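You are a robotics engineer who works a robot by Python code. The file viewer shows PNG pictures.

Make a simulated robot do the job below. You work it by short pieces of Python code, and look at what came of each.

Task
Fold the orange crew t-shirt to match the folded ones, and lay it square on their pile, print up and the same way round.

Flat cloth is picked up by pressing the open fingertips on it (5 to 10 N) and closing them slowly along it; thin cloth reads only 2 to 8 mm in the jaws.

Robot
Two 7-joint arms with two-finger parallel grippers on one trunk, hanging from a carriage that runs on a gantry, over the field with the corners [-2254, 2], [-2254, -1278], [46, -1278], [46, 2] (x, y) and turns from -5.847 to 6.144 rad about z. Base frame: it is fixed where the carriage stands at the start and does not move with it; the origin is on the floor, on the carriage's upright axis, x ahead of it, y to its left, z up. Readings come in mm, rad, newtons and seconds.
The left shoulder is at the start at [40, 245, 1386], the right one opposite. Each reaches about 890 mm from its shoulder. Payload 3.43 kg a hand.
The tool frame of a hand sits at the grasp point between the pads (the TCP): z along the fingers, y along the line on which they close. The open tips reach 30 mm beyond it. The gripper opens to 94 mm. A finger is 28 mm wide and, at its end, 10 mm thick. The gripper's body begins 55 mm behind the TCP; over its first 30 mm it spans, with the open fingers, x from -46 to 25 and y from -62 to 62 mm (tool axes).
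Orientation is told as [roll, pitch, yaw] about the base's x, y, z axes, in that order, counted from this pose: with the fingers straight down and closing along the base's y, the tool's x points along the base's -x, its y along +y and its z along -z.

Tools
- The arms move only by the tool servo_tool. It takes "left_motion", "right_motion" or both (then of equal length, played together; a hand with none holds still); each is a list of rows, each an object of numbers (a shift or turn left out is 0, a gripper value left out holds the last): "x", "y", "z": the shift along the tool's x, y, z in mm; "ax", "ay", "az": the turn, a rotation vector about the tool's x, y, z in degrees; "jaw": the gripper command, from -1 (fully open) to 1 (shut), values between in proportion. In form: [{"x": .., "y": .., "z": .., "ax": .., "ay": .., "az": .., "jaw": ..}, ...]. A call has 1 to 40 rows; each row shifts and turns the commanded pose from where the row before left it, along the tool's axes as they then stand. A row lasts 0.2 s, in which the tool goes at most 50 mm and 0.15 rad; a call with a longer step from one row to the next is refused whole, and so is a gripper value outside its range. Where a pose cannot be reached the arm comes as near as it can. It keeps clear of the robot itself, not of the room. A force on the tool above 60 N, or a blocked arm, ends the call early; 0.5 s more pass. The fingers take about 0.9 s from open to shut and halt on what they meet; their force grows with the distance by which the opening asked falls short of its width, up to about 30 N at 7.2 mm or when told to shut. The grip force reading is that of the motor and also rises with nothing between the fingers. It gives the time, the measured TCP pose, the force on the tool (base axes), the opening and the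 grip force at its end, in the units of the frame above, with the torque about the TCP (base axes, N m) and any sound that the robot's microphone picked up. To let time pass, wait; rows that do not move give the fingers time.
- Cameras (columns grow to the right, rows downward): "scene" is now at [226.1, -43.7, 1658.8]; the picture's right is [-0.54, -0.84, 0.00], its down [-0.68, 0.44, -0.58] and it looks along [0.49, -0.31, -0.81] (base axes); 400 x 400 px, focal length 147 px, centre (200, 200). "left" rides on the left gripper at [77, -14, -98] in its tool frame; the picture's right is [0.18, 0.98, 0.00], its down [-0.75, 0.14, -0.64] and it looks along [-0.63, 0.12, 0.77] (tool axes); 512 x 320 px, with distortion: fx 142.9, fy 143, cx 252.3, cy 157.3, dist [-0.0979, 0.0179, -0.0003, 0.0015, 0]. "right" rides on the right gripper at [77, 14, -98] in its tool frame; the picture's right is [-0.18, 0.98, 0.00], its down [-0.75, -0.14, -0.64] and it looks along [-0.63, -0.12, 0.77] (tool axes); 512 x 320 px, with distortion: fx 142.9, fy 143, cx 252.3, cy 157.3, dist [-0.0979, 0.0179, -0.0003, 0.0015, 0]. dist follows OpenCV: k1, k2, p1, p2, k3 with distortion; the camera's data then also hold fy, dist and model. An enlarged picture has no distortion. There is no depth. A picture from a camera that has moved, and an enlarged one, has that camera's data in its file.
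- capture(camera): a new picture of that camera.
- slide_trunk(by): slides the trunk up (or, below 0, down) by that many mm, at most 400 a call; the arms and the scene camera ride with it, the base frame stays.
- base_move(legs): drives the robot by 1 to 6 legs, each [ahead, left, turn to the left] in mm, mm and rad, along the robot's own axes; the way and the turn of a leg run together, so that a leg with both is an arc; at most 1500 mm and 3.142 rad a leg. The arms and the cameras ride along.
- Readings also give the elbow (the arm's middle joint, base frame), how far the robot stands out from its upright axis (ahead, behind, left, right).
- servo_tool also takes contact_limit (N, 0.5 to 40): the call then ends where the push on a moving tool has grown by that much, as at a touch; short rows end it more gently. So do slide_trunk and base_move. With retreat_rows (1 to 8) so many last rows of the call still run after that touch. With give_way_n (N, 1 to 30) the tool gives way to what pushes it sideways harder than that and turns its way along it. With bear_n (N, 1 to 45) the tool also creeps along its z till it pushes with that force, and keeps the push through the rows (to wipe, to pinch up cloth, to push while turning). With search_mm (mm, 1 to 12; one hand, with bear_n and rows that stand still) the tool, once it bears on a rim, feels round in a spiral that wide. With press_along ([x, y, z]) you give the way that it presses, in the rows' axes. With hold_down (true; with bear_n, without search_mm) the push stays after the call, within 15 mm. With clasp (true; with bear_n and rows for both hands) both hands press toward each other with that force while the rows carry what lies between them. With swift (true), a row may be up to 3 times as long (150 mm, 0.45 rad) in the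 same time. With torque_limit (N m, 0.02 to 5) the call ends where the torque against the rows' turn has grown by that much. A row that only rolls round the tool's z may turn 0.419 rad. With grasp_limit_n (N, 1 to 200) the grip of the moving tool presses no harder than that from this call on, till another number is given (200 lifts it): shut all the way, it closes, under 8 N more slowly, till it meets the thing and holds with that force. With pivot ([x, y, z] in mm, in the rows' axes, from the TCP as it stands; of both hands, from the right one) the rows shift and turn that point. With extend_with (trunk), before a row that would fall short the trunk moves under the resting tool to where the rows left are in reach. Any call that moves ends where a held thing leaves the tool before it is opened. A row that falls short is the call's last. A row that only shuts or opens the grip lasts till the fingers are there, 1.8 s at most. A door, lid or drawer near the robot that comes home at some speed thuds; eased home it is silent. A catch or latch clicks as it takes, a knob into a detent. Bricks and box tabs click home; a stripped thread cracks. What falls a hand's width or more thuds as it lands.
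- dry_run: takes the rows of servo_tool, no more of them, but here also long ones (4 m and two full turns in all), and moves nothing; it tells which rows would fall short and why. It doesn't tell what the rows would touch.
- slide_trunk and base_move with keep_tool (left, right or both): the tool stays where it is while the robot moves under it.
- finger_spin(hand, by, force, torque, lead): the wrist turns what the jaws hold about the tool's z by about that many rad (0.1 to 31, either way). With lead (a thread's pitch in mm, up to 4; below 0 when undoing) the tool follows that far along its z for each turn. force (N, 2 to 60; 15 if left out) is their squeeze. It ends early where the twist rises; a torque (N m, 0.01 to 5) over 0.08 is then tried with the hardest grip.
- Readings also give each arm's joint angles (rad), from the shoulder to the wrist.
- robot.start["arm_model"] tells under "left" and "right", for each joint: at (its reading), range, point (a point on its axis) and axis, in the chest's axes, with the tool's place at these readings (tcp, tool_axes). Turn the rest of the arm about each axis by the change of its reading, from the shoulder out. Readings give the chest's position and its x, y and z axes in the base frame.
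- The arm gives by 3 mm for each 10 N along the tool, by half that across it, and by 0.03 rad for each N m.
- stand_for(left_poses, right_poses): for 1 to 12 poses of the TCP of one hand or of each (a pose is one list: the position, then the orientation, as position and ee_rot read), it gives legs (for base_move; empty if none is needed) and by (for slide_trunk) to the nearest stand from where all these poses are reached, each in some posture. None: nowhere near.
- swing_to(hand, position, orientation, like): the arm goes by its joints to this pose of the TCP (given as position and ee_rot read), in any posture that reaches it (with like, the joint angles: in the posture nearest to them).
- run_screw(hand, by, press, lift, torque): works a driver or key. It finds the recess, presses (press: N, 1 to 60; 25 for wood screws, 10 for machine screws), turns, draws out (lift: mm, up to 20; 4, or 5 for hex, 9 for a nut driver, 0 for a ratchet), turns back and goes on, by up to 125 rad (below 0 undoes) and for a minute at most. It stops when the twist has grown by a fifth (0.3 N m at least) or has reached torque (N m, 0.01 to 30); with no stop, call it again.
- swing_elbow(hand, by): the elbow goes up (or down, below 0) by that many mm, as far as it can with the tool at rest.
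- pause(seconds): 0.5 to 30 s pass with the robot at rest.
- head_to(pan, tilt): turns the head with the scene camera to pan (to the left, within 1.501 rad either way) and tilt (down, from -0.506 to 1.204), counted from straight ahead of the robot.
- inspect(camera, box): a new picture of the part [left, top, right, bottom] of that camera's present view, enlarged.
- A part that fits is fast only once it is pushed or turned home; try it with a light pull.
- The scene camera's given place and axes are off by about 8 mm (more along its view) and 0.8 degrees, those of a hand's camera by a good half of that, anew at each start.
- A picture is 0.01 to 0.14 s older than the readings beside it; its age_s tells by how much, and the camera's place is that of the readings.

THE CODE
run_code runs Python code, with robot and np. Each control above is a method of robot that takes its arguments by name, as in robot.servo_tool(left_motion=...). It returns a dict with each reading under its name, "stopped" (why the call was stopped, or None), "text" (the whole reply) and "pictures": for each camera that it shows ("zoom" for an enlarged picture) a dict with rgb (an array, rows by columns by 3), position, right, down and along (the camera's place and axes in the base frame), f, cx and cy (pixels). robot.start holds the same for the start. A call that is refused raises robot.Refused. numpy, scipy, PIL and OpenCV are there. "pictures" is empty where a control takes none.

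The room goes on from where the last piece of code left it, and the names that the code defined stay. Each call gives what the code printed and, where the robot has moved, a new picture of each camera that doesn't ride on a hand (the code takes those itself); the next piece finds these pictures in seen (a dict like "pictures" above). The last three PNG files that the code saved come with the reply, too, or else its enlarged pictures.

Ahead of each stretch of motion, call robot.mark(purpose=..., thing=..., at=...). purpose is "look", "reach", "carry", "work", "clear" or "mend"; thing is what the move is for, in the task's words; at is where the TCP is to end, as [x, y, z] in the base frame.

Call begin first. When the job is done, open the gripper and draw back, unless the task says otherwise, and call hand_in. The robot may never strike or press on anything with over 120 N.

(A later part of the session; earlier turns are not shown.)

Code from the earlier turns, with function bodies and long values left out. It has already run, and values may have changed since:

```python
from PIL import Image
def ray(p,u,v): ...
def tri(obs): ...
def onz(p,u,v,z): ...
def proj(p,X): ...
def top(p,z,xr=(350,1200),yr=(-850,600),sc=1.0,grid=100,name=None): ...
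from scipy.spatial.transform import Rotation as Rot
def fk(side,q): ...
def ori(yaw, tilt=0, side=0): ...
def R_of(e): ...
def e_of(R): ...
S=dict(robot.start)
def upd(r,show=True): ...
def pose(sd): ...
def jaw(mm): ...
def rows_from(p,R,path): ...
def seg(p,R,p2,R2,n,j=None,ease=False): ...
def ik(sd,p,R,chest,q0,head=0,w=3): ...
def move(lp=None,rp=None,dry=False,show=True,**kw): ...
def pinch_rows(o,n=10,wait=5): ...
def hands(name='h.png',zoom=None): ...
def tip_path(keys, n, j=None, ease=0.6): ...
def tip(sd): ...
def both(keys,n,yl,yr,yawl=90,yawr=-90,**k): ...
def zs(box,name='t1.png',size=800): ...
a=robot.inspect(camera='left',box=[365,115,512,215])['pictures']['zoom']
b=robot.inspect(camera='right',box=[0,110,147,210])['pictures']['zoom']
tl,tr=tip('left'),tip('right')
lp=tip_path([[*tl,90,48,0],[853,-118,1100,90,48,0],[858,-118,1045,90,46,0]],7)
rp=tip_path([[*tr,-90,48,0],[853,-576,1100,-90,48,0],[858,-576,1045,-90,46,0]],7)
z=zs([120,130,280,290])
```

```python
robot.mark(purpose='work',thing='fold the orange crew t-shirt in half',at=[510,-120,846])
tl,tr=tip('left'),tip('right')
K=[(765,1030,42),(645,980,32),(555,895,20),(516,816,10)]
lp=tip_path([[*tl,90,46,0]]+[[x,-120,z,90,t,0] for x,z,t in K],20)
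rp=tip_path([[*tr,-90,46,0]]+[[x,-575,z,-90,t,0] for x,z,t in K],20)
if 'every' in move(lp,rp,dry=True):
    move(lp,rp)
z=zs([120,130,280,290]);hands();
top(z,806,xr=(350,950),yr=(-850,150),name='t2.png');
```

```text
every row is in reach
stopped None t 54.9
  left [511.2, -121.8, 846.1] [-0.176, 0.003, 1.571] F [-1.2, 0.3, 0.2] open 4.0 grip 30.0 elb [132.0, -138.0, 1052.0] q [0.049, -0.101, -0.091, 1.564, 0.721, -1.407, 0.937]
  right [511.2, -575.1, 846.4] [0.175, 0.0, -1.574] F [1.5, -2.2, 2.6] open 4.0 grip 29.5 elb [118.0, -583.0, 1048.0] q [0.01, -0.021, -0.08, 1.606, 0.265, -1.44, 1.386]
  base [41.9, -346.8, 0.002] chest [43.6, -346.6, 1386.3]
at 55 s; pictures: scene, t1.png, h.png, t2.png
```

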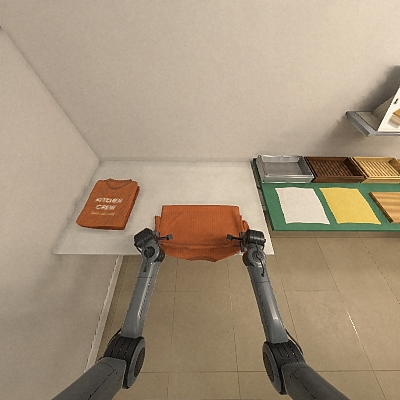

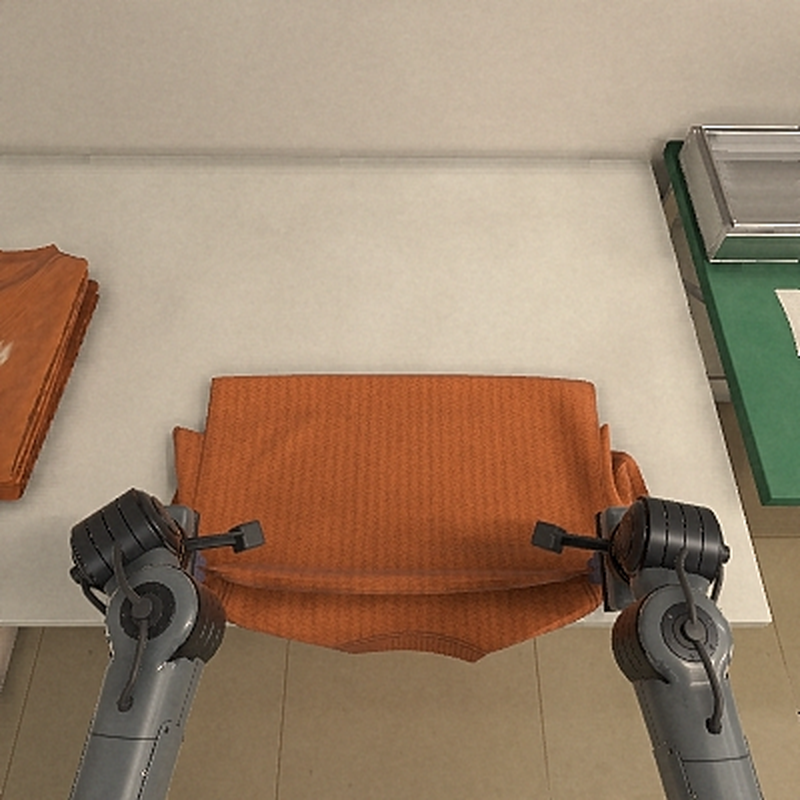

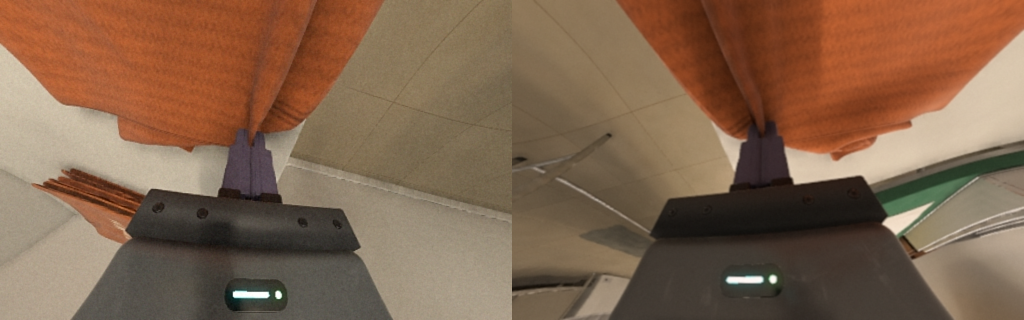

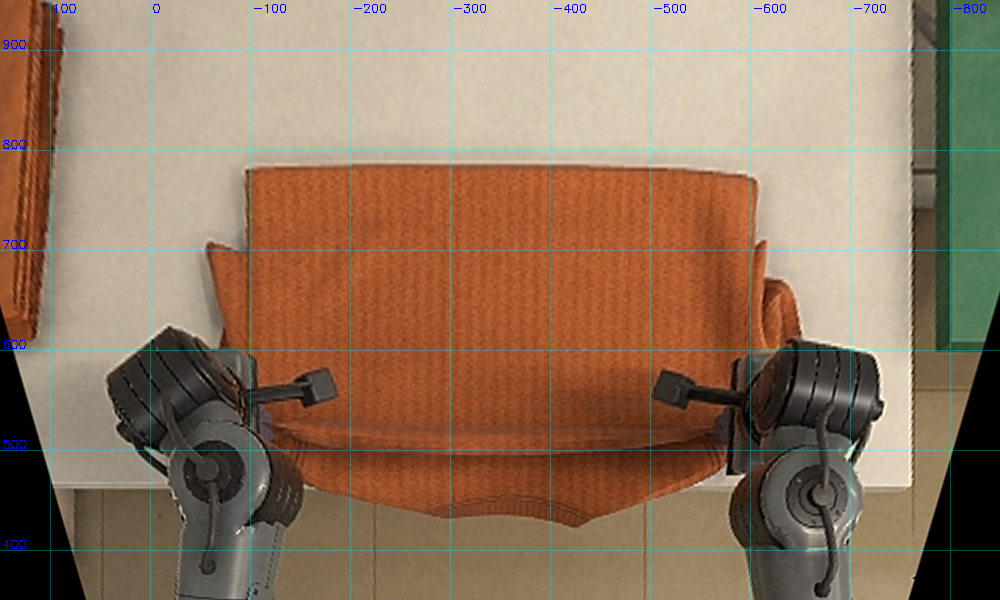

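```python
robot.mark(purpose='clear',thing='orange crew t-shirt hem',at=[540,-70,930])
def relpath(sd,yaw,yend):
    t=tip(sd);o=[]
    for i in range(1,7):
        R=ori(yaw,10-10*i/6);o.append((t+np.array([-28*i/6,0,-1*i/6])-30*R[:,2],R,jaw(4+62*i/6)))
    o.append((o[-1][0],o[-1][1],jaw(66)))
    e=o[-1][0]+30*o[-1][1][:,2]
    o+=tip_path([[*e,yaw,0,0],[e[0]+3,e[1],865,yaw,0,0],[560,yend,890,yaw,0,0]],7,j=jaw(66))
    return o
lp=relpath('left',90,-70);rp=relpath('right',-90,-630)
if 'every' in move(lp,rp,dry=True):
    move(lp,rp)
z=zs([120,130,280,290]);a,b=hands();
top(z,806,xr=(350,950),yr=(-850,150),name='t2.png');
```

```text
every row is in reach
stopped None t 58.6
  left [559.4, -69.1, 919.3] [0.003, -0.002, 1.573] F [-3.3, 0.3, -3.3] open 66.2 grip 0.1 elb [216.0, -68.0, 1074.0] q [0.311, 0.113, -0.183, 1.452, 0.749, -1.806, 0.981]
  right [560.0, -629.6, 919.9] [-0.005, -0.002, -1.571] F [-0.1, -1.2, 0.7] open 66.0 grip 0.1 elb [203.0, -608.0, 1068.0] q [0.267, 0.045, 0.01, 1.504, 0.183, -1.782, 1.368]
  base [41.9, -346.8, 0.002] chest [43.4, -346.5, 1386.1]
at 59 s; pictures: scene, t1.png, h.png, t2.png
```

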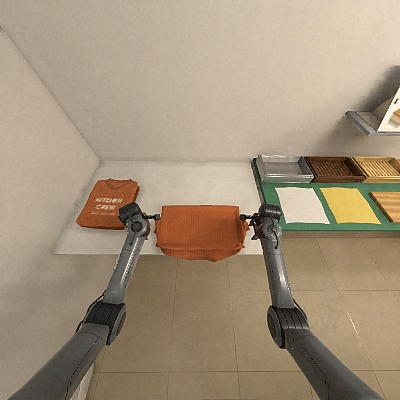

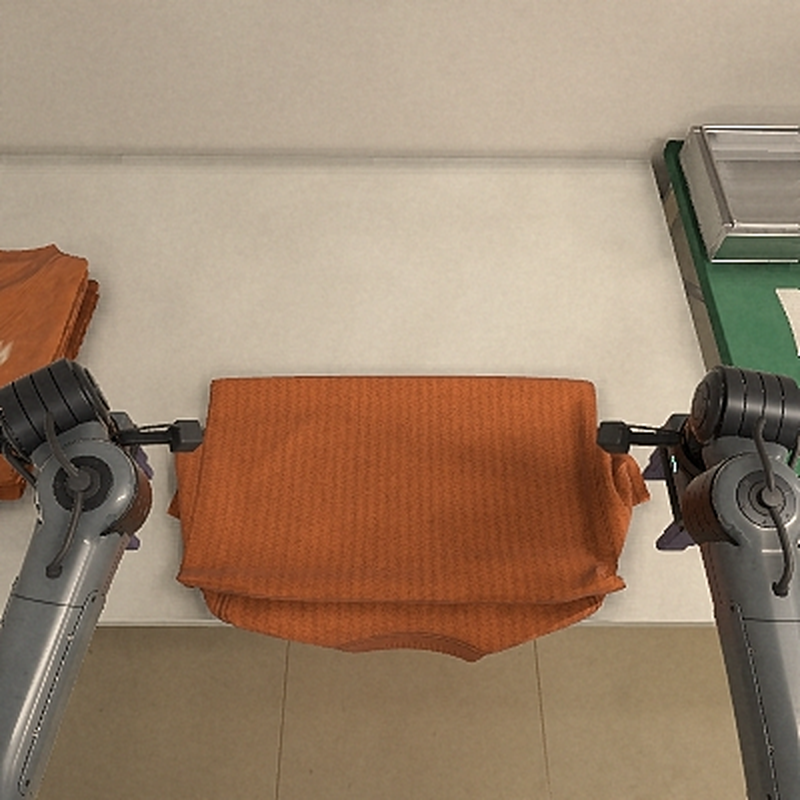

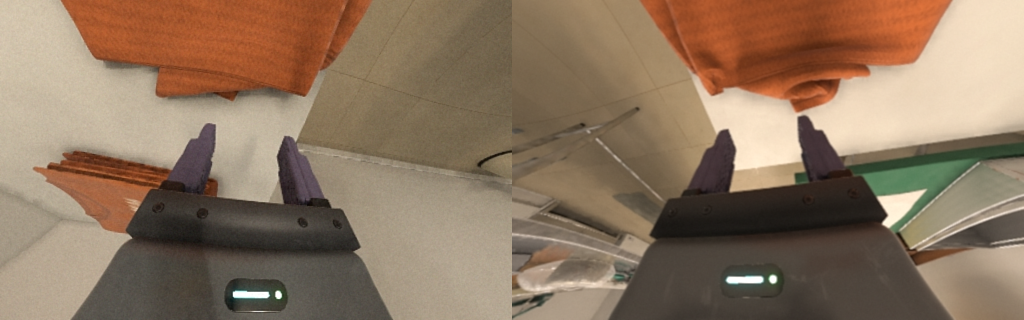

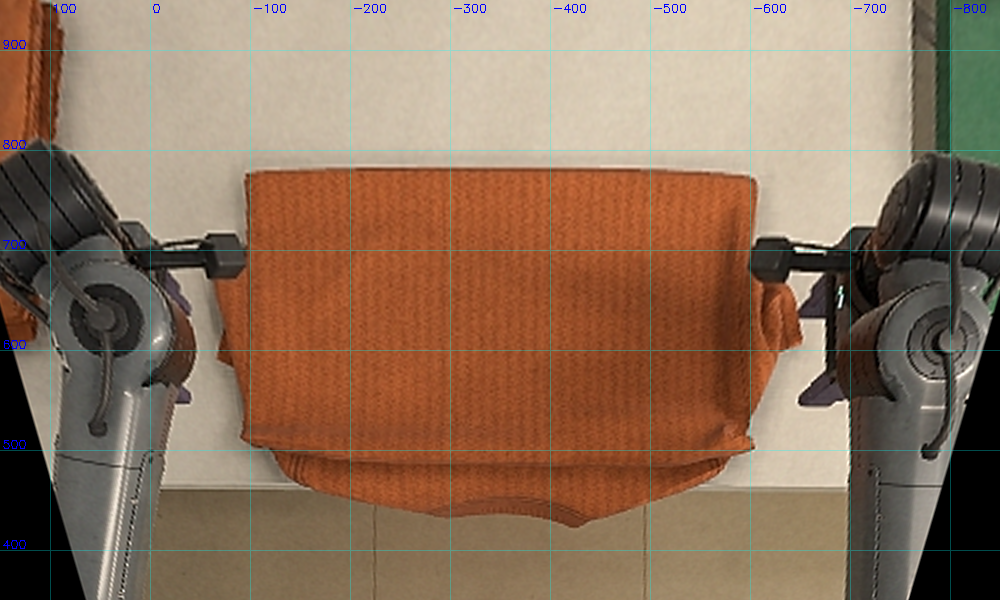

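```python
a=robot.inspect(camera='left',box=[140,0,380,130])['pictures']['zoom'];b=robot.inspect(camera='right',box=[130,0,370,130])['pictures']['zoom']
Image.fromarray(a['rgb']).resize((1024,640),Image.LANCZOS).save('t1.png');Image.fromarray(b['rgb']).resize((1024,640),Image.LANCZOS).save('t2.png')
z1=robot.inspect(camera='scene',box=[145,205,205,265])['pictures']['zoom'];z2=robot.inspect(camera='scene',box=[200,205,260,265])['pictures']['zoom']
Image.fromarray(np.hstack([z1['rgb'],z2['rgb']])).resize((1400,700),Image.LANCZOS).save('t3.png')
```

```text
at 59 s; pictures: t1.png, t2.png, t3.png
```

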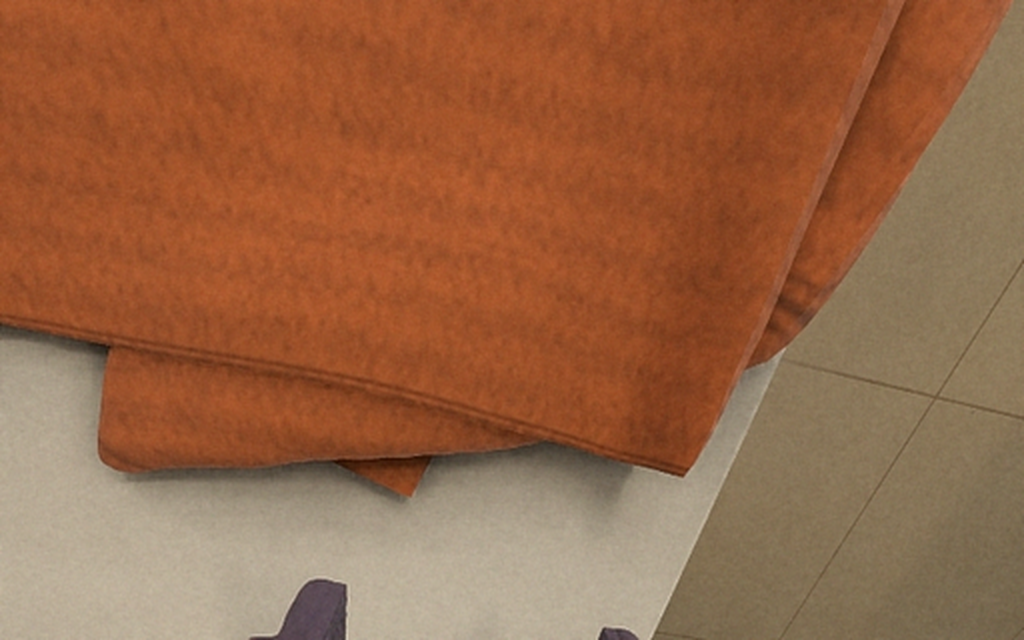

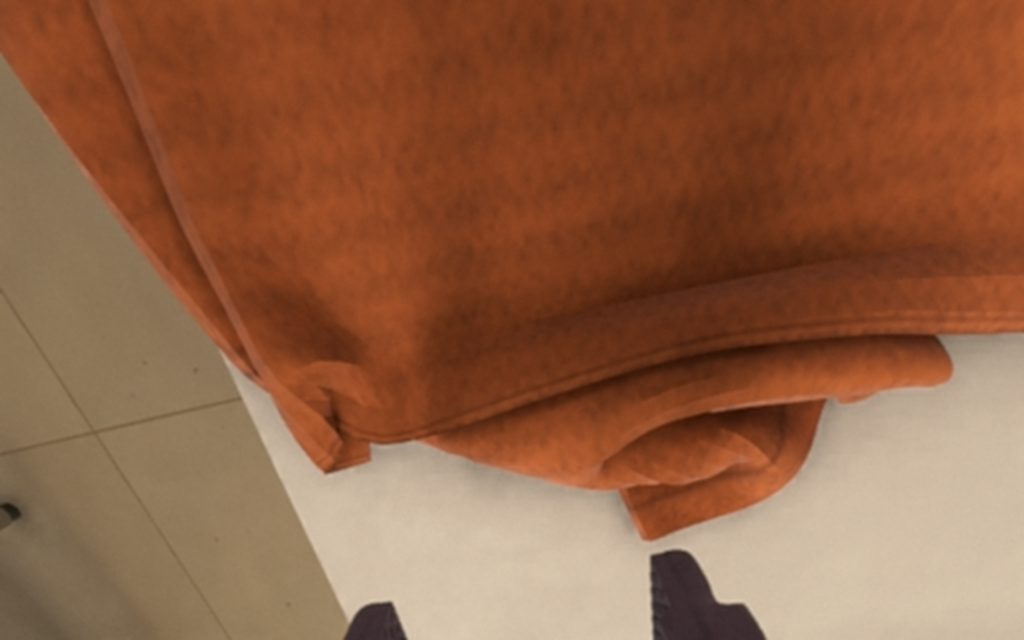

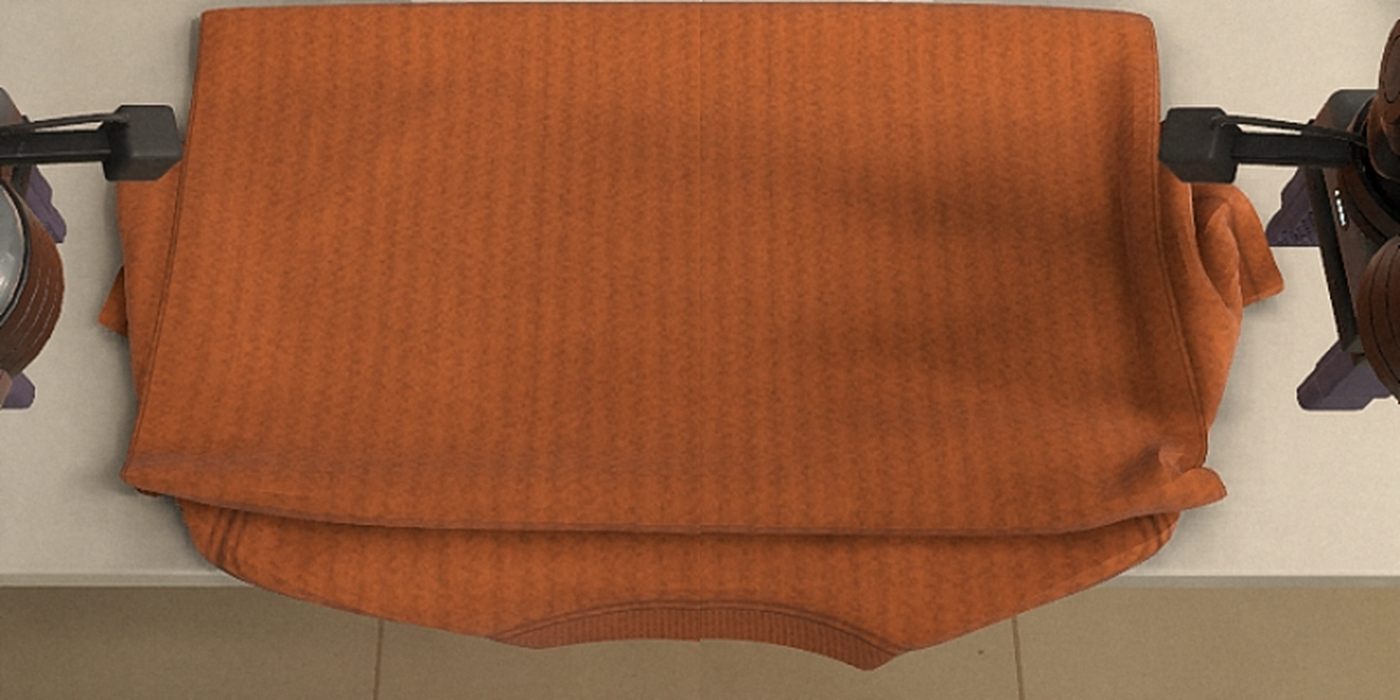

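```python
for nm,p,pts in[('L',a,[(411,496),(337,461),(430,458),(100,440),(108,346),(684,475)]),('R',b,[(648,540),(620,490),(770,495),(823,402),(950,375),(328,472)])]:
    print(nm,[onz(p,u/2,v/2,803).round(0).tolist() for u,v in pts])
print(tri([(a,411/2,496/2),(z1,98*400/700,325*400/700)]),tri([(b,648/2,540/2),(z2,(1283-700)*400/700,291*400/700)]))
A=top(a,803,xr=(460,760),yr=(-160,-10),sc=3,grid=20);B=top(b,803,xr=(460,760),yr=(-690,-540),sc=3,grid=20)
Image.fromarray(np.hstack([A,B])).save('t1.png')
```

```text
L [[588.0, -70.0, 803.0], [617.0, -78.0, 803.0], [583.0, -85.0, 803.0], [704.0, -69.0, 803.0], [694.0, -100.0, 803.0], [485.0, -97.0, 803.0]]
R [[609.0, -649.0, 803.0], [599.0, -626.0, 803.0], [657.0, -639.0, 803.0], [672.0, -609.0, 803.0], [714.0, -608.0, 803.0], [489.0, -599.0, 803.0]]
(array([588.3, -69.3, 806.2]), [1.5, 1.5]) (array([ 611.9, -657.5,  786.9]), [1.3, 1.3])
at 59 s; pictures: t1.png
```

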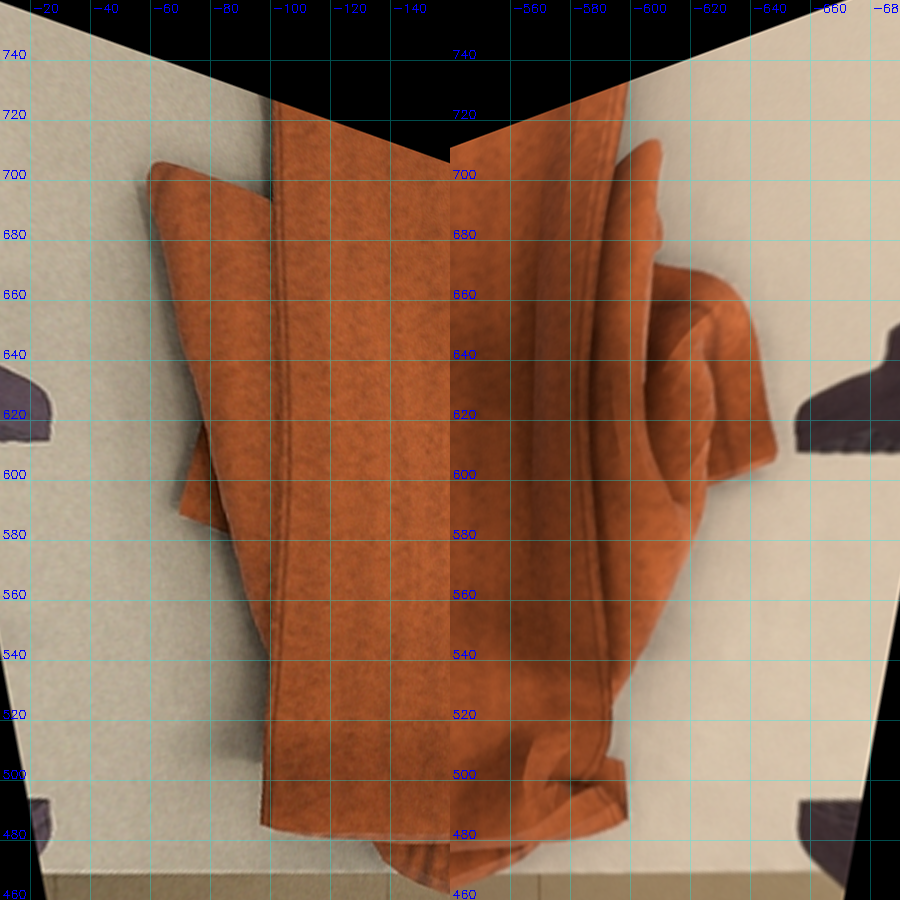

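```python
CORR={'left':np.array([4.6,2,0]),'right':np.array([-4.6,0,0])}
def cam(sd,box=None):
    p=robot.inspect(camera=sd,box=box)['pictures']['zoom'] if box else robot.capture(camera=sd)['pictures'][sd]
    p=dict(p);p['position']=p['position']+pose(sd)[1]@CORR[sd];return p
robot.mark(purpose='mend',thing='draw out the crumpled sleeves of the orange crew t-shirt',at=[590,-75,850])
lp=seg(*pose('left'),[590,-75,853],ori(0),13,1.0,ease=True)
rp=seg(*pose('right'),[616,-649,853],ori(0),13,1.0,ease=True)
lp=seg(*pose('left'),[590,-75,853],ori(0),13,1.0);rp=seg(*pose('right'),[616,-649,853],ori(0),13,1.0)
if 'every' in move(lp,rp,dry=True):
    move(lp,rp)
    a=cam('left',[170,60,330,160]);b=cam('right',[170,60,330,160])
    Image.fromarray(np.hstack([a['rgb'],b['rgb']])).save('h.png')
    A=top(a,803,xr=(520,680),yr=(-150,0),sc=3,grid=20);B=top(b,803,xr=(520,680),yr=(-720,-570),sc=3,grid=20)
    Image.fromarray(np.hstack([A,B])).save('t1.png')
```

```text
every row is in reach
stopped None t 61.6
  left [589.7, -75.4, 852.6] [-0.003, -0.003, 0.0] F [-0.5, -0.6, -2.0] open 0.0 grip 21.4 elb [229.0, -94.0, 1078.0] q [0.347, 0.016, 0.054, 1.21, -0.009, -1.555, -0.047]
  right [615.6, -649.5, 853.8] [-0.002, 0.002, 0.003] F [0.0, 0.7, 2.3] open 0.0 grip 22.3 elb [266.0, -632.0, 1102.0] q [0.48, 0.103, 0.112, 1.009, -0.492, -1.491, 0.337]
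  base [41.9, -346.8, 0.002] chest [43.5, -346.6, 1386.1]
at 62 s; pictures: scene, h.png, t1.png
```

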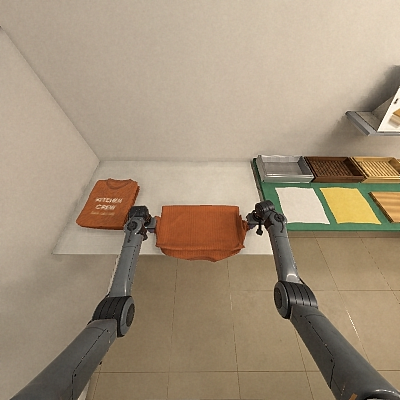

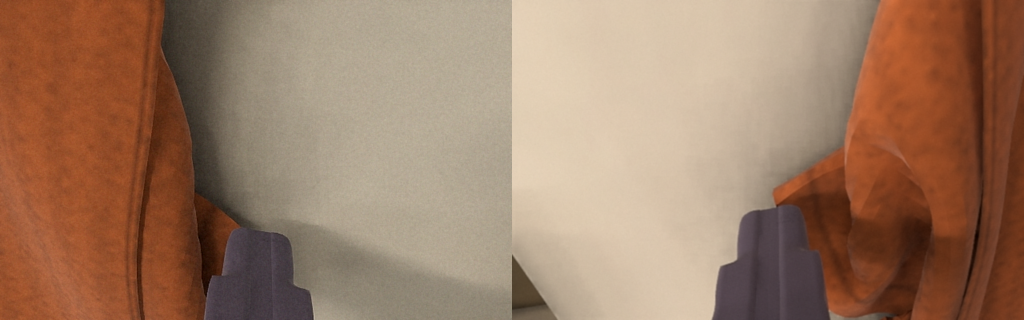

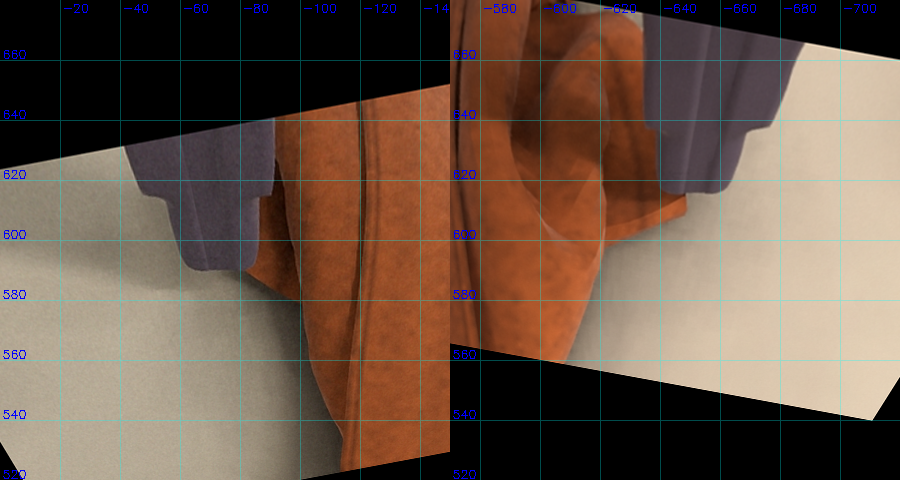

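```python
robot.mark(purpose='mend',thing='draw out the crumpled sleeves of the orange crew t-shirt',at=[594,28,832])
lp=seg(*pose('left'),[596,-83,835],ori(0),3,1.0);rp=seg(*pose('right'),[620,-642,835],ori(0),3,1.0)
move(lp,rp,show=False)
pl,Rl=pose('left');pr,Rr=pose('right')
lp=[(pl,Rl,1.0)]*4+seg(pl,Rl,[594,28,pl[2]],Rl,10,1.0,ease=True)
rp=[(pr,Rr,1.0)]*4+seg(pr,Rr,[598,-728,pr[2]],Rr,10,1.0,ease=True)
move(lp,rp,bear_n=5)
z=zs([120,130,280,290]);a,b=hands();
top(z,806,xr=(350,950),yr=(-850,150),name='t2.png');
```

```text
stopped None t 65.8
  left [596.6, 26.6, 832.4] [-0.003, -0.003, 0.0] F [-1.0, -1.2, 2.6] open 0.0 grip 21.1 elb [249.0, -55.0, 1092.0] q [0.422, 0.113, 0.23, 1.026, -0.098, -1.459, -0.159]
  right [598.7, -727.2, 832.8] [0.002, -0.009, 0.002] F [0.6, 1.4, 4.8] open 0.0 grip 22.4 elb [257.0, -666.0, 1103.0] q [0.459, 0.197, 0.209, 0.946, -0.539, -1.407, 0.255]
  base [41.9, -346.8, 0.002] chest [44.2, -346.7, 1386.1]
at 66 s; pictures: scene, t1.png, h.png, t2.png
```

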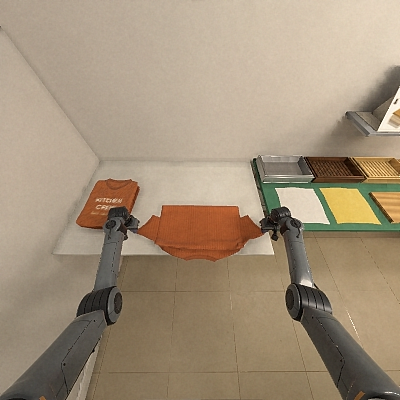

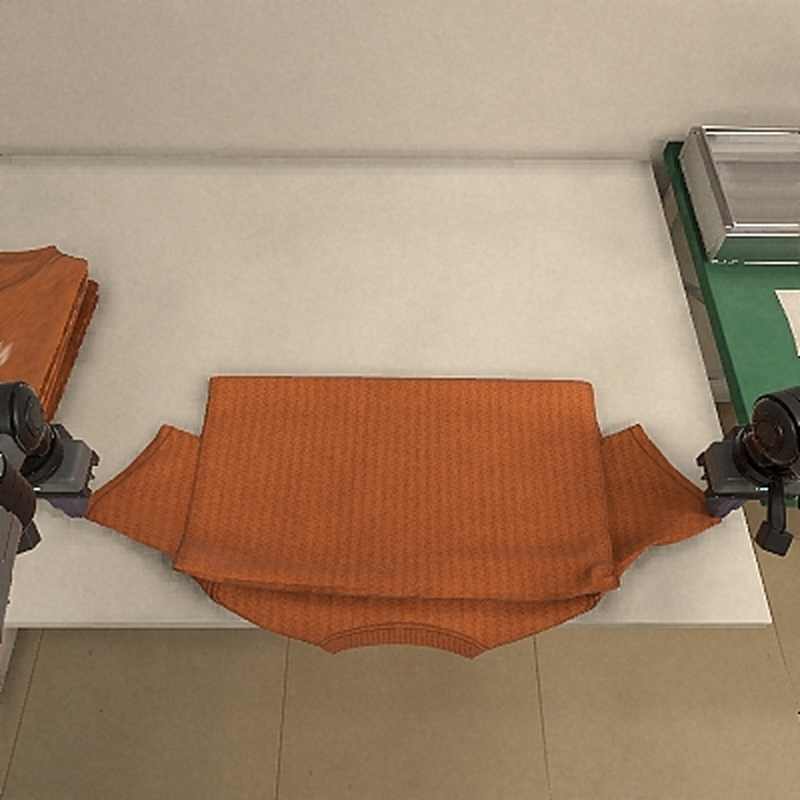

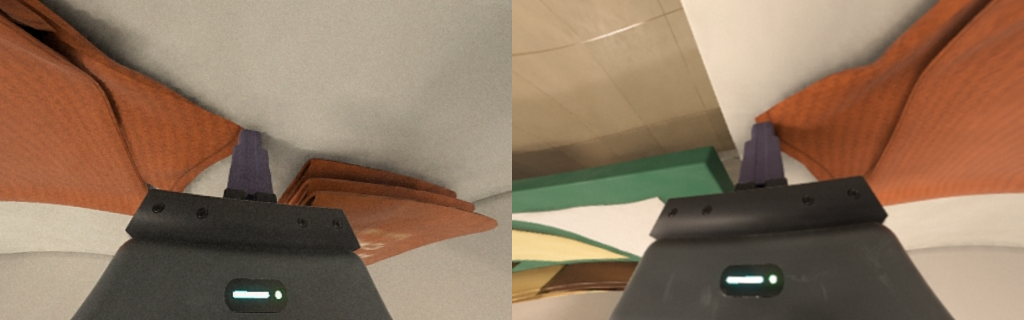

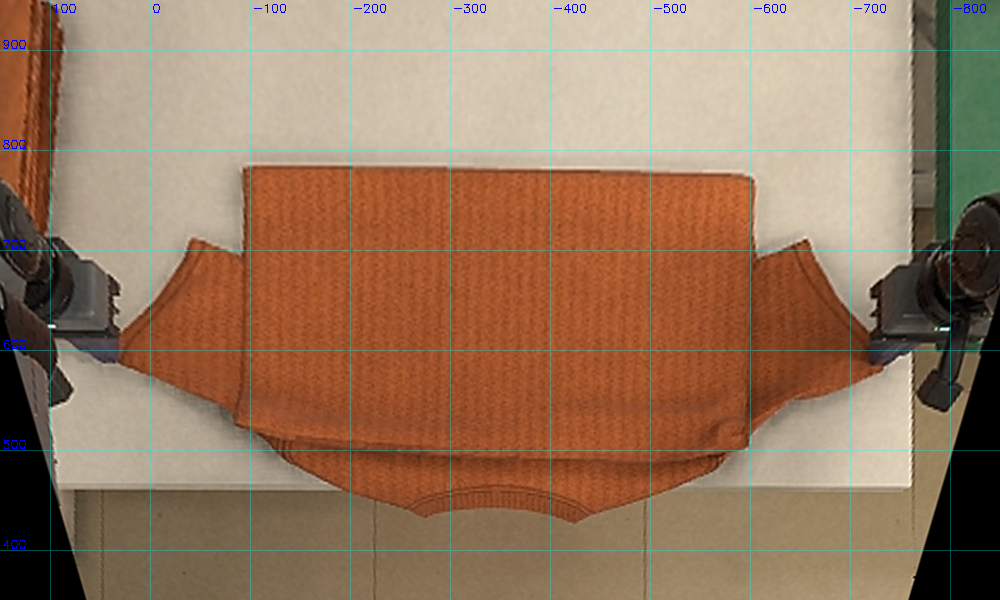

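```python
robot.mark(purpose='reach',thing='sleeves of the orange crew t-shirt',at=[602,-4,842])
pl,Rl=pose('left');pr,Rr=pose('right')
lp=seg(pl,Rl,pl+[0,0,16],ori(0),2,1.0)+seg(pl+[0,0,16],ori(0),[602,-6,846],ori(0),4,jaw(46))
rp=seg(pr,Rr,pr+[0,0,16],ori(0),2,1.0)+seg(pr+[0,0,16],ori(0),[602,-696,846],ori(0),4,jaw(46))
move(lp,rp)
a=cam('left');b=cam('right')
A=top(a,803,xr=(460,700),yr=(-150,60),sc=2.5,grid=20);B=top(b,803,xr=(460,700),yr=(-760,-550),sc=2.5,grid=20)
Image.fromarray(np.hstack([A,B])).save('t1.png')
z=robot.inspect(camera='scene',box=[125,165,275,315])['pictures']['zoom']
top(z,806,xr=(400,850),yr=(-800,100),sc=1.3,name='t2.png');
```

```text
stopped None t 68.0
  left [600.0, -4.7, 842.6] [0.007, 0.007, 0.002] F [-0.5, 0.7, -1.1] open 46.0 grip 0.0 elb [249.0, -66.0, 1090.0] q [0.417, 0.087, 0.162, 1.072, -0.066, -1.503, -0.113]
  right [601.1, -696.6, 843.4] [0.002, 0.007, -0.007] F [0.1, -3.1, 1.6] open 46.0 grip 0.1 elb [258.0, -650.0, 1100.0] q [0.456, 0.152, 0.188, 1.0, -0.527, -1.47, 0.293]
  base [41.9, -346.8, 0.002] chest [43.5, -346.6, 1386.1]
at 68 s; pictures: scene, t1.png, t2.png
```

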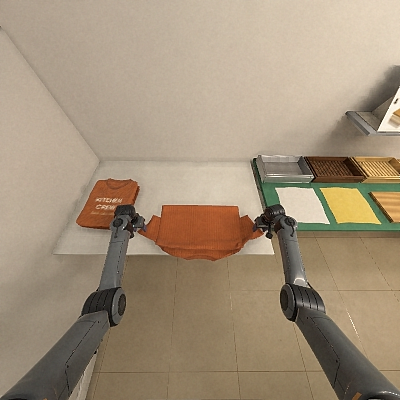

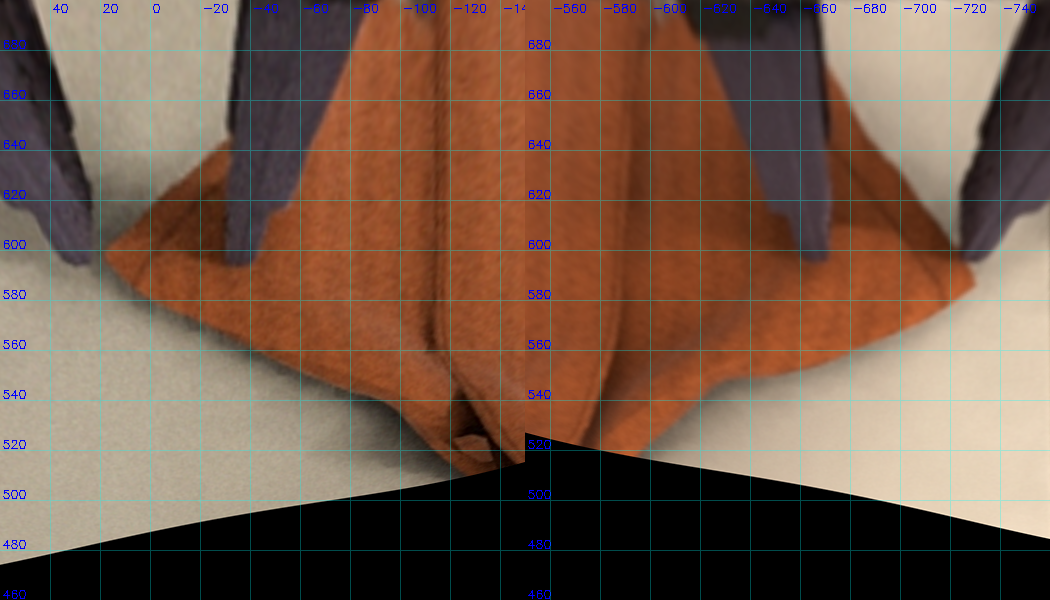

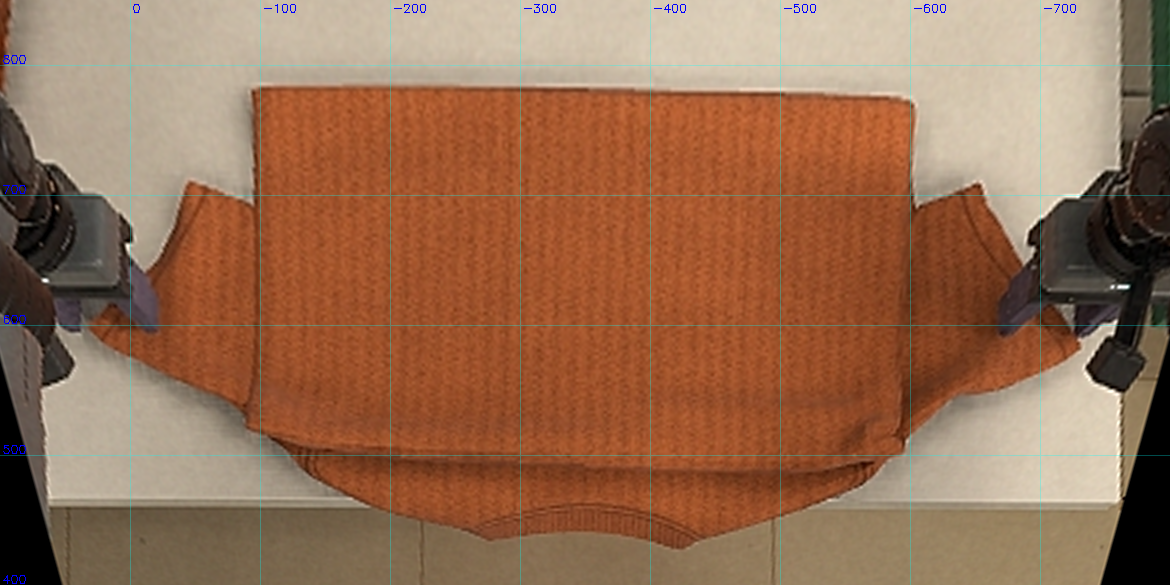

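```python
robot.mark(purpose='work',thing='pinch the sleeves of the orange crew t-shirt',at=[600,-41,832])
move(seg(*pose('left'),[600,-21,835],ori(0),3,jaw(46)),seg(*pose('right'),[597,-689,835],ori(0),3,jaw(46)),show=False)
def pinch_path(sd,o,shift,n=8,wait=4,end=4):
    p,R=pose(sd);shift=np.array(shift,float)
    return [(p,R,jaw(o))]*wait+[(p+shift*i/n,R,jaw(o+(end-o)*i/n)) for i in range(1,n+1)]+[(p+shift,R,1.0)]*3
move(pinch_path('left',46,[0,-19,0]),pinch_path('right',46,[0,19,0]),bear_n=7)
hands('h.png',[130,40,370,190]);
```

```text
stopped None t 77.0
  left [602.9, -39.3, 832.3] [-0.003, -0.004, -0.002] F [-1.1, 2.4, 7.1] open 4.4 grip 29.6 elb [247.0, -80.0, 1088.0] q [0.41, 0.051, 0.117, 1.059, -0.044, -1.47, -0.082]
  right [598.8, -670.1, 833.0] [-0.005, -0.004, 0.004] F [0.1, -3.2, 6.9] open 4.0 grip 9.1 elb [251.0, -642.0, 1094.0] q [0.429, 0.133, 0.129, 1.019, -0.501, -1.443, 0.319]
  base [41.9, -346.8, 0.002] chest [44.2, -346.4, 1386.1]
at 77 s; pictures: scene, h.png
```

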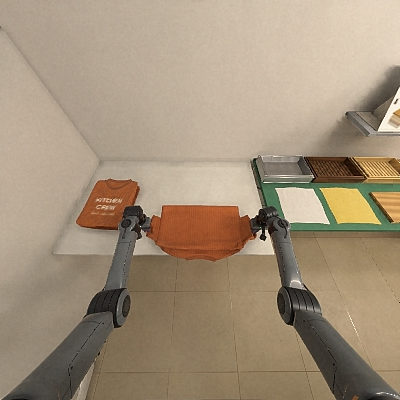

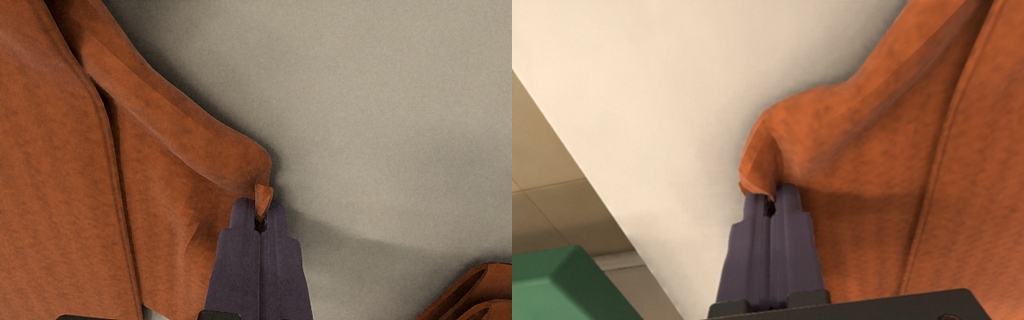

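```python
robot.mark(purpose='work',thing='fold the sleeves of the orange crew t-shirt in',at=[605,-184,850])
tl,tr=tip('left'),tip('right')
lp=tip_path([[*tl,0,0,0],[604,-60,848,0,0,3],[606,-112,878,0,0,10],[608,-158,858,0,0,17],[608,-174,822,0,0,20]],14)
rp=tip_path([[*tr,0,0,0],[601,-648,850,0,0,-3],[604,-594,882,0,0,-10],[606,-546,860,0,0,-17],[607,-528,822,0,0,-20]],14)
if 'every' in move(lp,rp,dry=True):
    move(lp,rp)
z=zs([140,170,260,290]);a,b=hands();
```

```text
every row is in reach
stopped None t 80.4
  left [604.7, -185.1, 846.6] [0.349, 0.0, 0.0] F [-0.3, 1.5, -1.0] open 4.2 grip 29.5 elb [281.0, -111.0, 1109.0] q [0.543, 0.021, -0.59, 0.946, 0.141, -1.571, 0.346]
  right [605.2, -517.4, 847.6] [-0.346, 0.005, -0.003] F [-0.7, -1.1, 1.3] open 4.0 grip 9.5 elb [287.0, -595.0, 1114.0] q [0.565, 0.052, -0.529, 0.939, -0.284, -1.567, 0.698]
  base [41.9, -346.8, 0.002] chest [43.4, -346.5, 1386.1]
at 81 s; pictures: scene, t1.png, h.png
```

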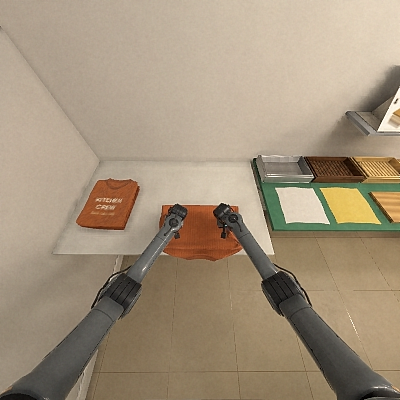

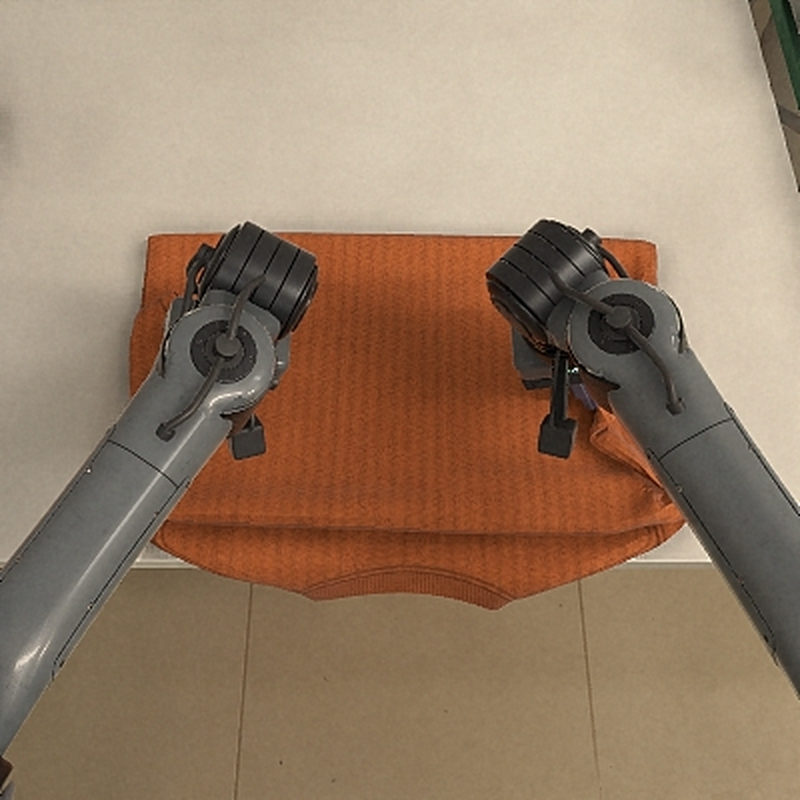

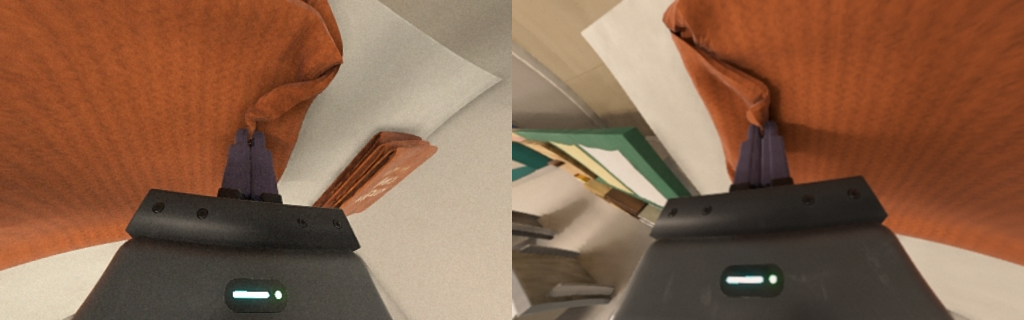

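```python
def segdist(a,b,c,d):
    t=np.linspace(0,1,15)[:,None];A=a+(b-a)*t;B=c+(d-c)*t
    return np.linalg.norm(A[:,None]-B[None],axis=2).min()
def caps(sd,q,chest,head):
    Rc=Rot.from_euler('z',head).as_matrix();p,R,pts=fk(sd,q);pts=pts@Rc.T+chest;p=Rc@p+chest;R=Rc@R
    cy=-14 if sd=='left' else 14
    return [(pts[1],pts[3],52),(pts[3],pts[4],45),(pts[4],pts[5],55),(pts[5],p-85*R[:,2],45),(p+R@[-10,-40,-70],p+R@[-10,40,-70],36),(p+R@[40,cy,-110],p+R@[77,cy,-98],22)]
def clear(ql,qr,chest,head):
    return min(segdist(a,b,c,d)-r-s for a,b,r in caps('left',ql,chest,head) for c,d,s in caps('right',qr,chest,head))
def tcp(x,y,z,R): return np.array([x,y,z])-30*R[:,2]
for head in (0,15,25,35):
  for cz in (1386,1280):
    for tf,tn in[(15,0),(25,15)]:
      ch=np.array([44,-347,cz]);o=[]
      for y,z,sd_ in[(-125,803,0),(-200,880,0),(-265,822,10)]:
        Rf=ori(0,tf,sd_);Rn=ori(0,tn,sd_)
        qr,er,_=ik('right',tcp(752,y,z,Rf),Rf,ch,np.array([.6,.1,-.3,.9,0,-1.3,0]),np.radians(head),w=1)
        ql,el,_=ik('left',tcp(532,y,z,Rn),Rn,ch,np.array([.4,.1,-.3,1.2,0,-1.3,0]),np.radians(head),w=1)
        o.append((round(er),round(el),round(clear(ql,qr,ch,np.radians(head))),round(qr[3],2),round(ql[1],2)))
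      print(head,cz,tf,tn,[tuple(float(v) for v in k) for k in o])
```

```text
0 1386 15 0 [(143.0, 0.0, 0.0, 0.36, -0.01), (75.0, 0.0, -8.0, 0.31, -0.03), (57.0, 0.0, -27.0, 0.18, -0.03)]
0 1386 25 15 [(126.0, 0.0, -8.0, 0.36, 0.02), (56.0, 0.0, 15.0, 0.32, 0.07), (38.0, 0.0, -4.0, 0.18, 0.12)]
0 1280 15 0 [(110.0, 0.0, -17.0, 0.44, 0.01), (50.0, 10.0, 9.0, 0.4, -0.06), (16.0, 0.0, -22.0, 0.18, 0.01)]
0 1280 25 15 [(90.0, 0.0, -2.0, 0.45, 0.03), (27.0, 0.0, 33.0, 0.42, 0.08), (0.0, 0.0, -22.0, 0.43, 0.17)]
15 1386 15 0 [(88.0, 0.0, -4.0, 0.18, -0.12), (21.0, 0.0, -6.0, 0.18, -0.17), (5.0, 0.0, -6.0, 0.18, -0.25)]
15 1386 25 15 [(73.0, 0.0, 8.0, 0.18, -0.05), (2.0, 0.0, 20.0, 0.18, -0.06), (0.0, 0.0, -14.0, 0.58, -0.1)]
15 1280 15 0 [(48.0, 0.0, -1.0, 0.18, -0.11), (0.0, 0.0, -19.0, 0.53, -0.18), (0.0, 0.0, -43.0, 0.86, -0.2)]
15 1280 25 15 [(30.0, 0.0, 21.0, 0.18, -0.05), (0.0, 0.0, 0.0, 0.79, -0.07), (0.0, 0.0, -28.0, 1.03, -0.04)]
25 1386 15 0 [(54.0, 0.0, 5.0, 0.18, -0.24), (0.0, 0.0, -18.0, 0.58, -0.3), (0.0, 2.0, -33.0, 0.78, -0.4)]
25 1386 25 15 [(39.0, 0.0, 27.0, 0.18, -0.14), (0.0, 0.0, -4.0, 0.78, -0.17), (0.0, 0.0, -25.0, 0.94, -0.26)]
25 1280 15 0 [(13.0, 0.0, 4.0, 0.18, -0.22), (0.0, 0.0, -14.0, 0.94, -0.31), (0.0, 0.0, -43.0, 1.14, -0.36)]
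25 1280 25 15 [(0.0, 0.0, 13.0, 0.38, -0.14), (0.0, 0.0, 6.0, 1.1, -0.19), (0.0, 0.0, -24.0, 1.27, -0.2)]
35 1386 15 0 [(20.0, 1.0, 9.0, 0.18, -0.4), (0.0, 7.0, -16.0, 0.95, -0.4), (0.0, 42.0, -10.0, 1.06, -0.4)]
35 1386 25 15 [(5.0, 0.0, 34.0, 0.18, -0.27), (0.0, 0.0, -2.0, 1.07, -0.3), (0.0, 0.0, -31.0, 1.17, -0.4)]
35 1280 15 0 [(0.0, 0.0, -12.0, 0.69, -0.36), (0.0, 14.0, 5.0, 1.21, -0.4), (0.0, 34.0, -17.0, 1.36, -0.4)]
35 1280 25 15 [(0.0, 0.0, 8.0, 0.85, -0.25), (0.0, 0.0, 3.0, 1.33, -0.32), (0.0, 0.0, -22.0, 1.46, -0.35)]
at 81 s; pictures: none, as the robot has not moved
```

```python
res=[]
import time
t0=time.time()
for head in (10,20,30):
  for by in (-200,-270,-340):
    for cz in (1386,1300):
      for tf,tn in[(15,15),(20,30),(15,35)]:
        ch=np.array([44,by,cz]);o=[]
        for y,z,sd_ in[(-125,803,0),(-265,822,0)]:
            Rf=ori(0,tf,sd_*1+(15 if y<-200 else 0));Rn=ori(0,tn,0)
            qr,er,_=ik('right',tcp(750,y,z,Rf),Rf,ch,np.array([.6,.1,-.3,.9,0,-1.3,0]),np.radians(head),w=1)
            if er>2: o=None;break
            ql,el,_=ik('left',tcp(532,y,z,Rn),Rn,ch,np.array([.4,.1,-.3,1.2,0,-1.3,0]),np.radians(head),w=1)
            if el>2: o=None;break
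            o.append((round(clear(ql,qr,ch,np.radians(head))),round(float(qr[3]),2),round(float(ql[1]),2)))
        if o: res.append((min(k[0] for k in o),head,by,cz,tf,tn,o))
for k in sorted(res,reverse=True)[:20]: print(k)
print(time.time()-t0)
```

```text
(32, 30, -340, 1300, 15, 35, [(102, 0.35, -0.07), (32, 1.27, -0.14)])
(25, 30, -340, 1300, 20, 30, [(64, 0.53, -0.1), (25, 1.33, -0.17)])
(24, 30, -270, 1386, 15, 35, [(102, 0.25, -0.15), (24, 1.13, -0.34)])
(11, 30, -270, 1386, 20, 30, [(66, 0.48, -0.18), (11, 1.19, -0.36)])
(11, 30, -340, 1300, 15, 15, [(40, 0.35, -0.2), (11, 1.27, -0.31)])
(9, 20, -270, 1300, 15, 35, [(90, 0.32, 0.03), (9, 1.18, -0.12)])
(3, 20, -270, 1300, 20, 30, [(51, 0.54, 0.0), (3, 1.25, -0.13)])
(-3, 20, -200, 1386, 20, 30, [(60, 0.4, -0.14), (-3, 1.07, -0.39)])
(-5, 30, -270, 1386, 15, 15, [(46, 0.25, -0.27), (-5, 1.13, -0.4)])
(-7, 20, -270, 1300, 15, 15, [(30, 0.32, -0.12), (-7, 1.18, -0.27)])
(-8, 30, -270, 1300, 15, 35, [(65, 0.85, -0.09), (-8, 1.38, -0.25)])
(-10, 30, -270, 1300, 20, 30, [(43, 0.93, -0.12), (-10, 1.44, -0.27)])
(-11, 30, -200, 1386, 15, 35, [(65, 0.76, -0.24), (-11, 1.2, -0.4)])
(-16, 30, -270, 1300, 15, 15, [(13, 0.85, -0.24), (-16, 1.38, -0.4)])
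(-19, 10, -200, 1300, 20, 30, [(38, 0.47, 0.09), (-19, 1.12, -0.13)])
(-21, 30, -200, 1386, 20, 30, [(37, 0.85, -0.26), (-21, 1.26, -0.4)])
(-32, 20, -200, 1300, 15, 35, [(48, 0.8, -0.03), (-32, 1.27, -0.27)])
(-33, 20, -200, 1300, 20, 30, [(26, 0.9, -0.05), (-33, 1.34, -0.29)])
(-34, 20, -200, 1300, 15, 15, [(-1, 0.8, -0.18), (-34, 1.27, -0.4)])
(-50, 30, -200, 1300, 20, 30, [(25, 1.16, -0.18), (-50, 1.51, -0.4)])
6.177924156188965
at 81 s; pictures: none, as the robot has not moved
```

```python
robot.mark(purpose='clear',thing='sleeves of the orange crew t-shirt',at=[520,-125,925])
H=np.radians(32);bx,by=S['chest position'][:2]
def rotz(p,a,c=None):
    c=np.array([bx,by,0]) if c is None else c
    return Rot.from_euler('z',a).as_matrix()@(np.array(p,float)-c)+c
def release(sd,shift,o,n=4):
    p,R=pose(sd);shift=np.array(shift,float)
    return [(p+shift*i/n,R,jaw(4+(o-4)*i/n)) for i in range(1,n+1)]+[(p+shift,R,jaw(o))]
lp=release('left',[0,-16,0],42);rp=release('right',[0,16,0],42)
lp+=seg(lp[-1][0],lp[-1][1],lp[-1][0]+[0,0,60],ori(0,3,12),3,jaw(42));rp+=seg(rp[-1][0],rp[-1][1],rp[-1][0]+[0,0,60],ori(0,3,-12),3,jaw(42))
Rf=Rot.from_euler('z',-H).as_matrix()@ori(0,17);pf=rotz(tcp(748,-125,965,ori(0,17)),-H)
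lp+=seg(lp[-1][0],lp[-1][1],tcp(535,-120,890,ori(0,25)),ori(0,25),8,jaw(42),ease=True)
rp+=seg(rp[-1][0],rp[-1][1],pf,Rf,8,jaw(42),ease=True)
if 'every' in move(lp,rp,dry=True):
    move(lp,rp)
z=zs([140,170,260,290]);a,b=hands();
top(z,810,xr=(400,850),yr=(-700,0),sc=1.5,name='t2.png');
```

```text
every row is in reach
stopped None t 84.4
  left [522.9, -120.0, 916.7] [0.005, -0.435, 0.0] F [-1.6, 1.2, -0.4] open 42.4 grip 0.0 elb [85.0, -85.0, 1046.0] q [-0.089, 0.054, -0.096, 1.869, 0.031, -1.344, 0.08]
  right [751.0, -526.8, 994.3] [0.002, -0.293, -0.56] F [-2.0, -1.4, 0.0] open 41.8 grip 0.0 elb [351.0, -580.0, 1177.0] q [0.822, -0.01, -0.305, 0.859, -0.059, -1.449, 0.857]
  base [41.9, -346.8, 0.002] chest [43.5, -346.5, 1386.1]
at 84 s; pictures: scene, t1.png, h.png, t2.png
```

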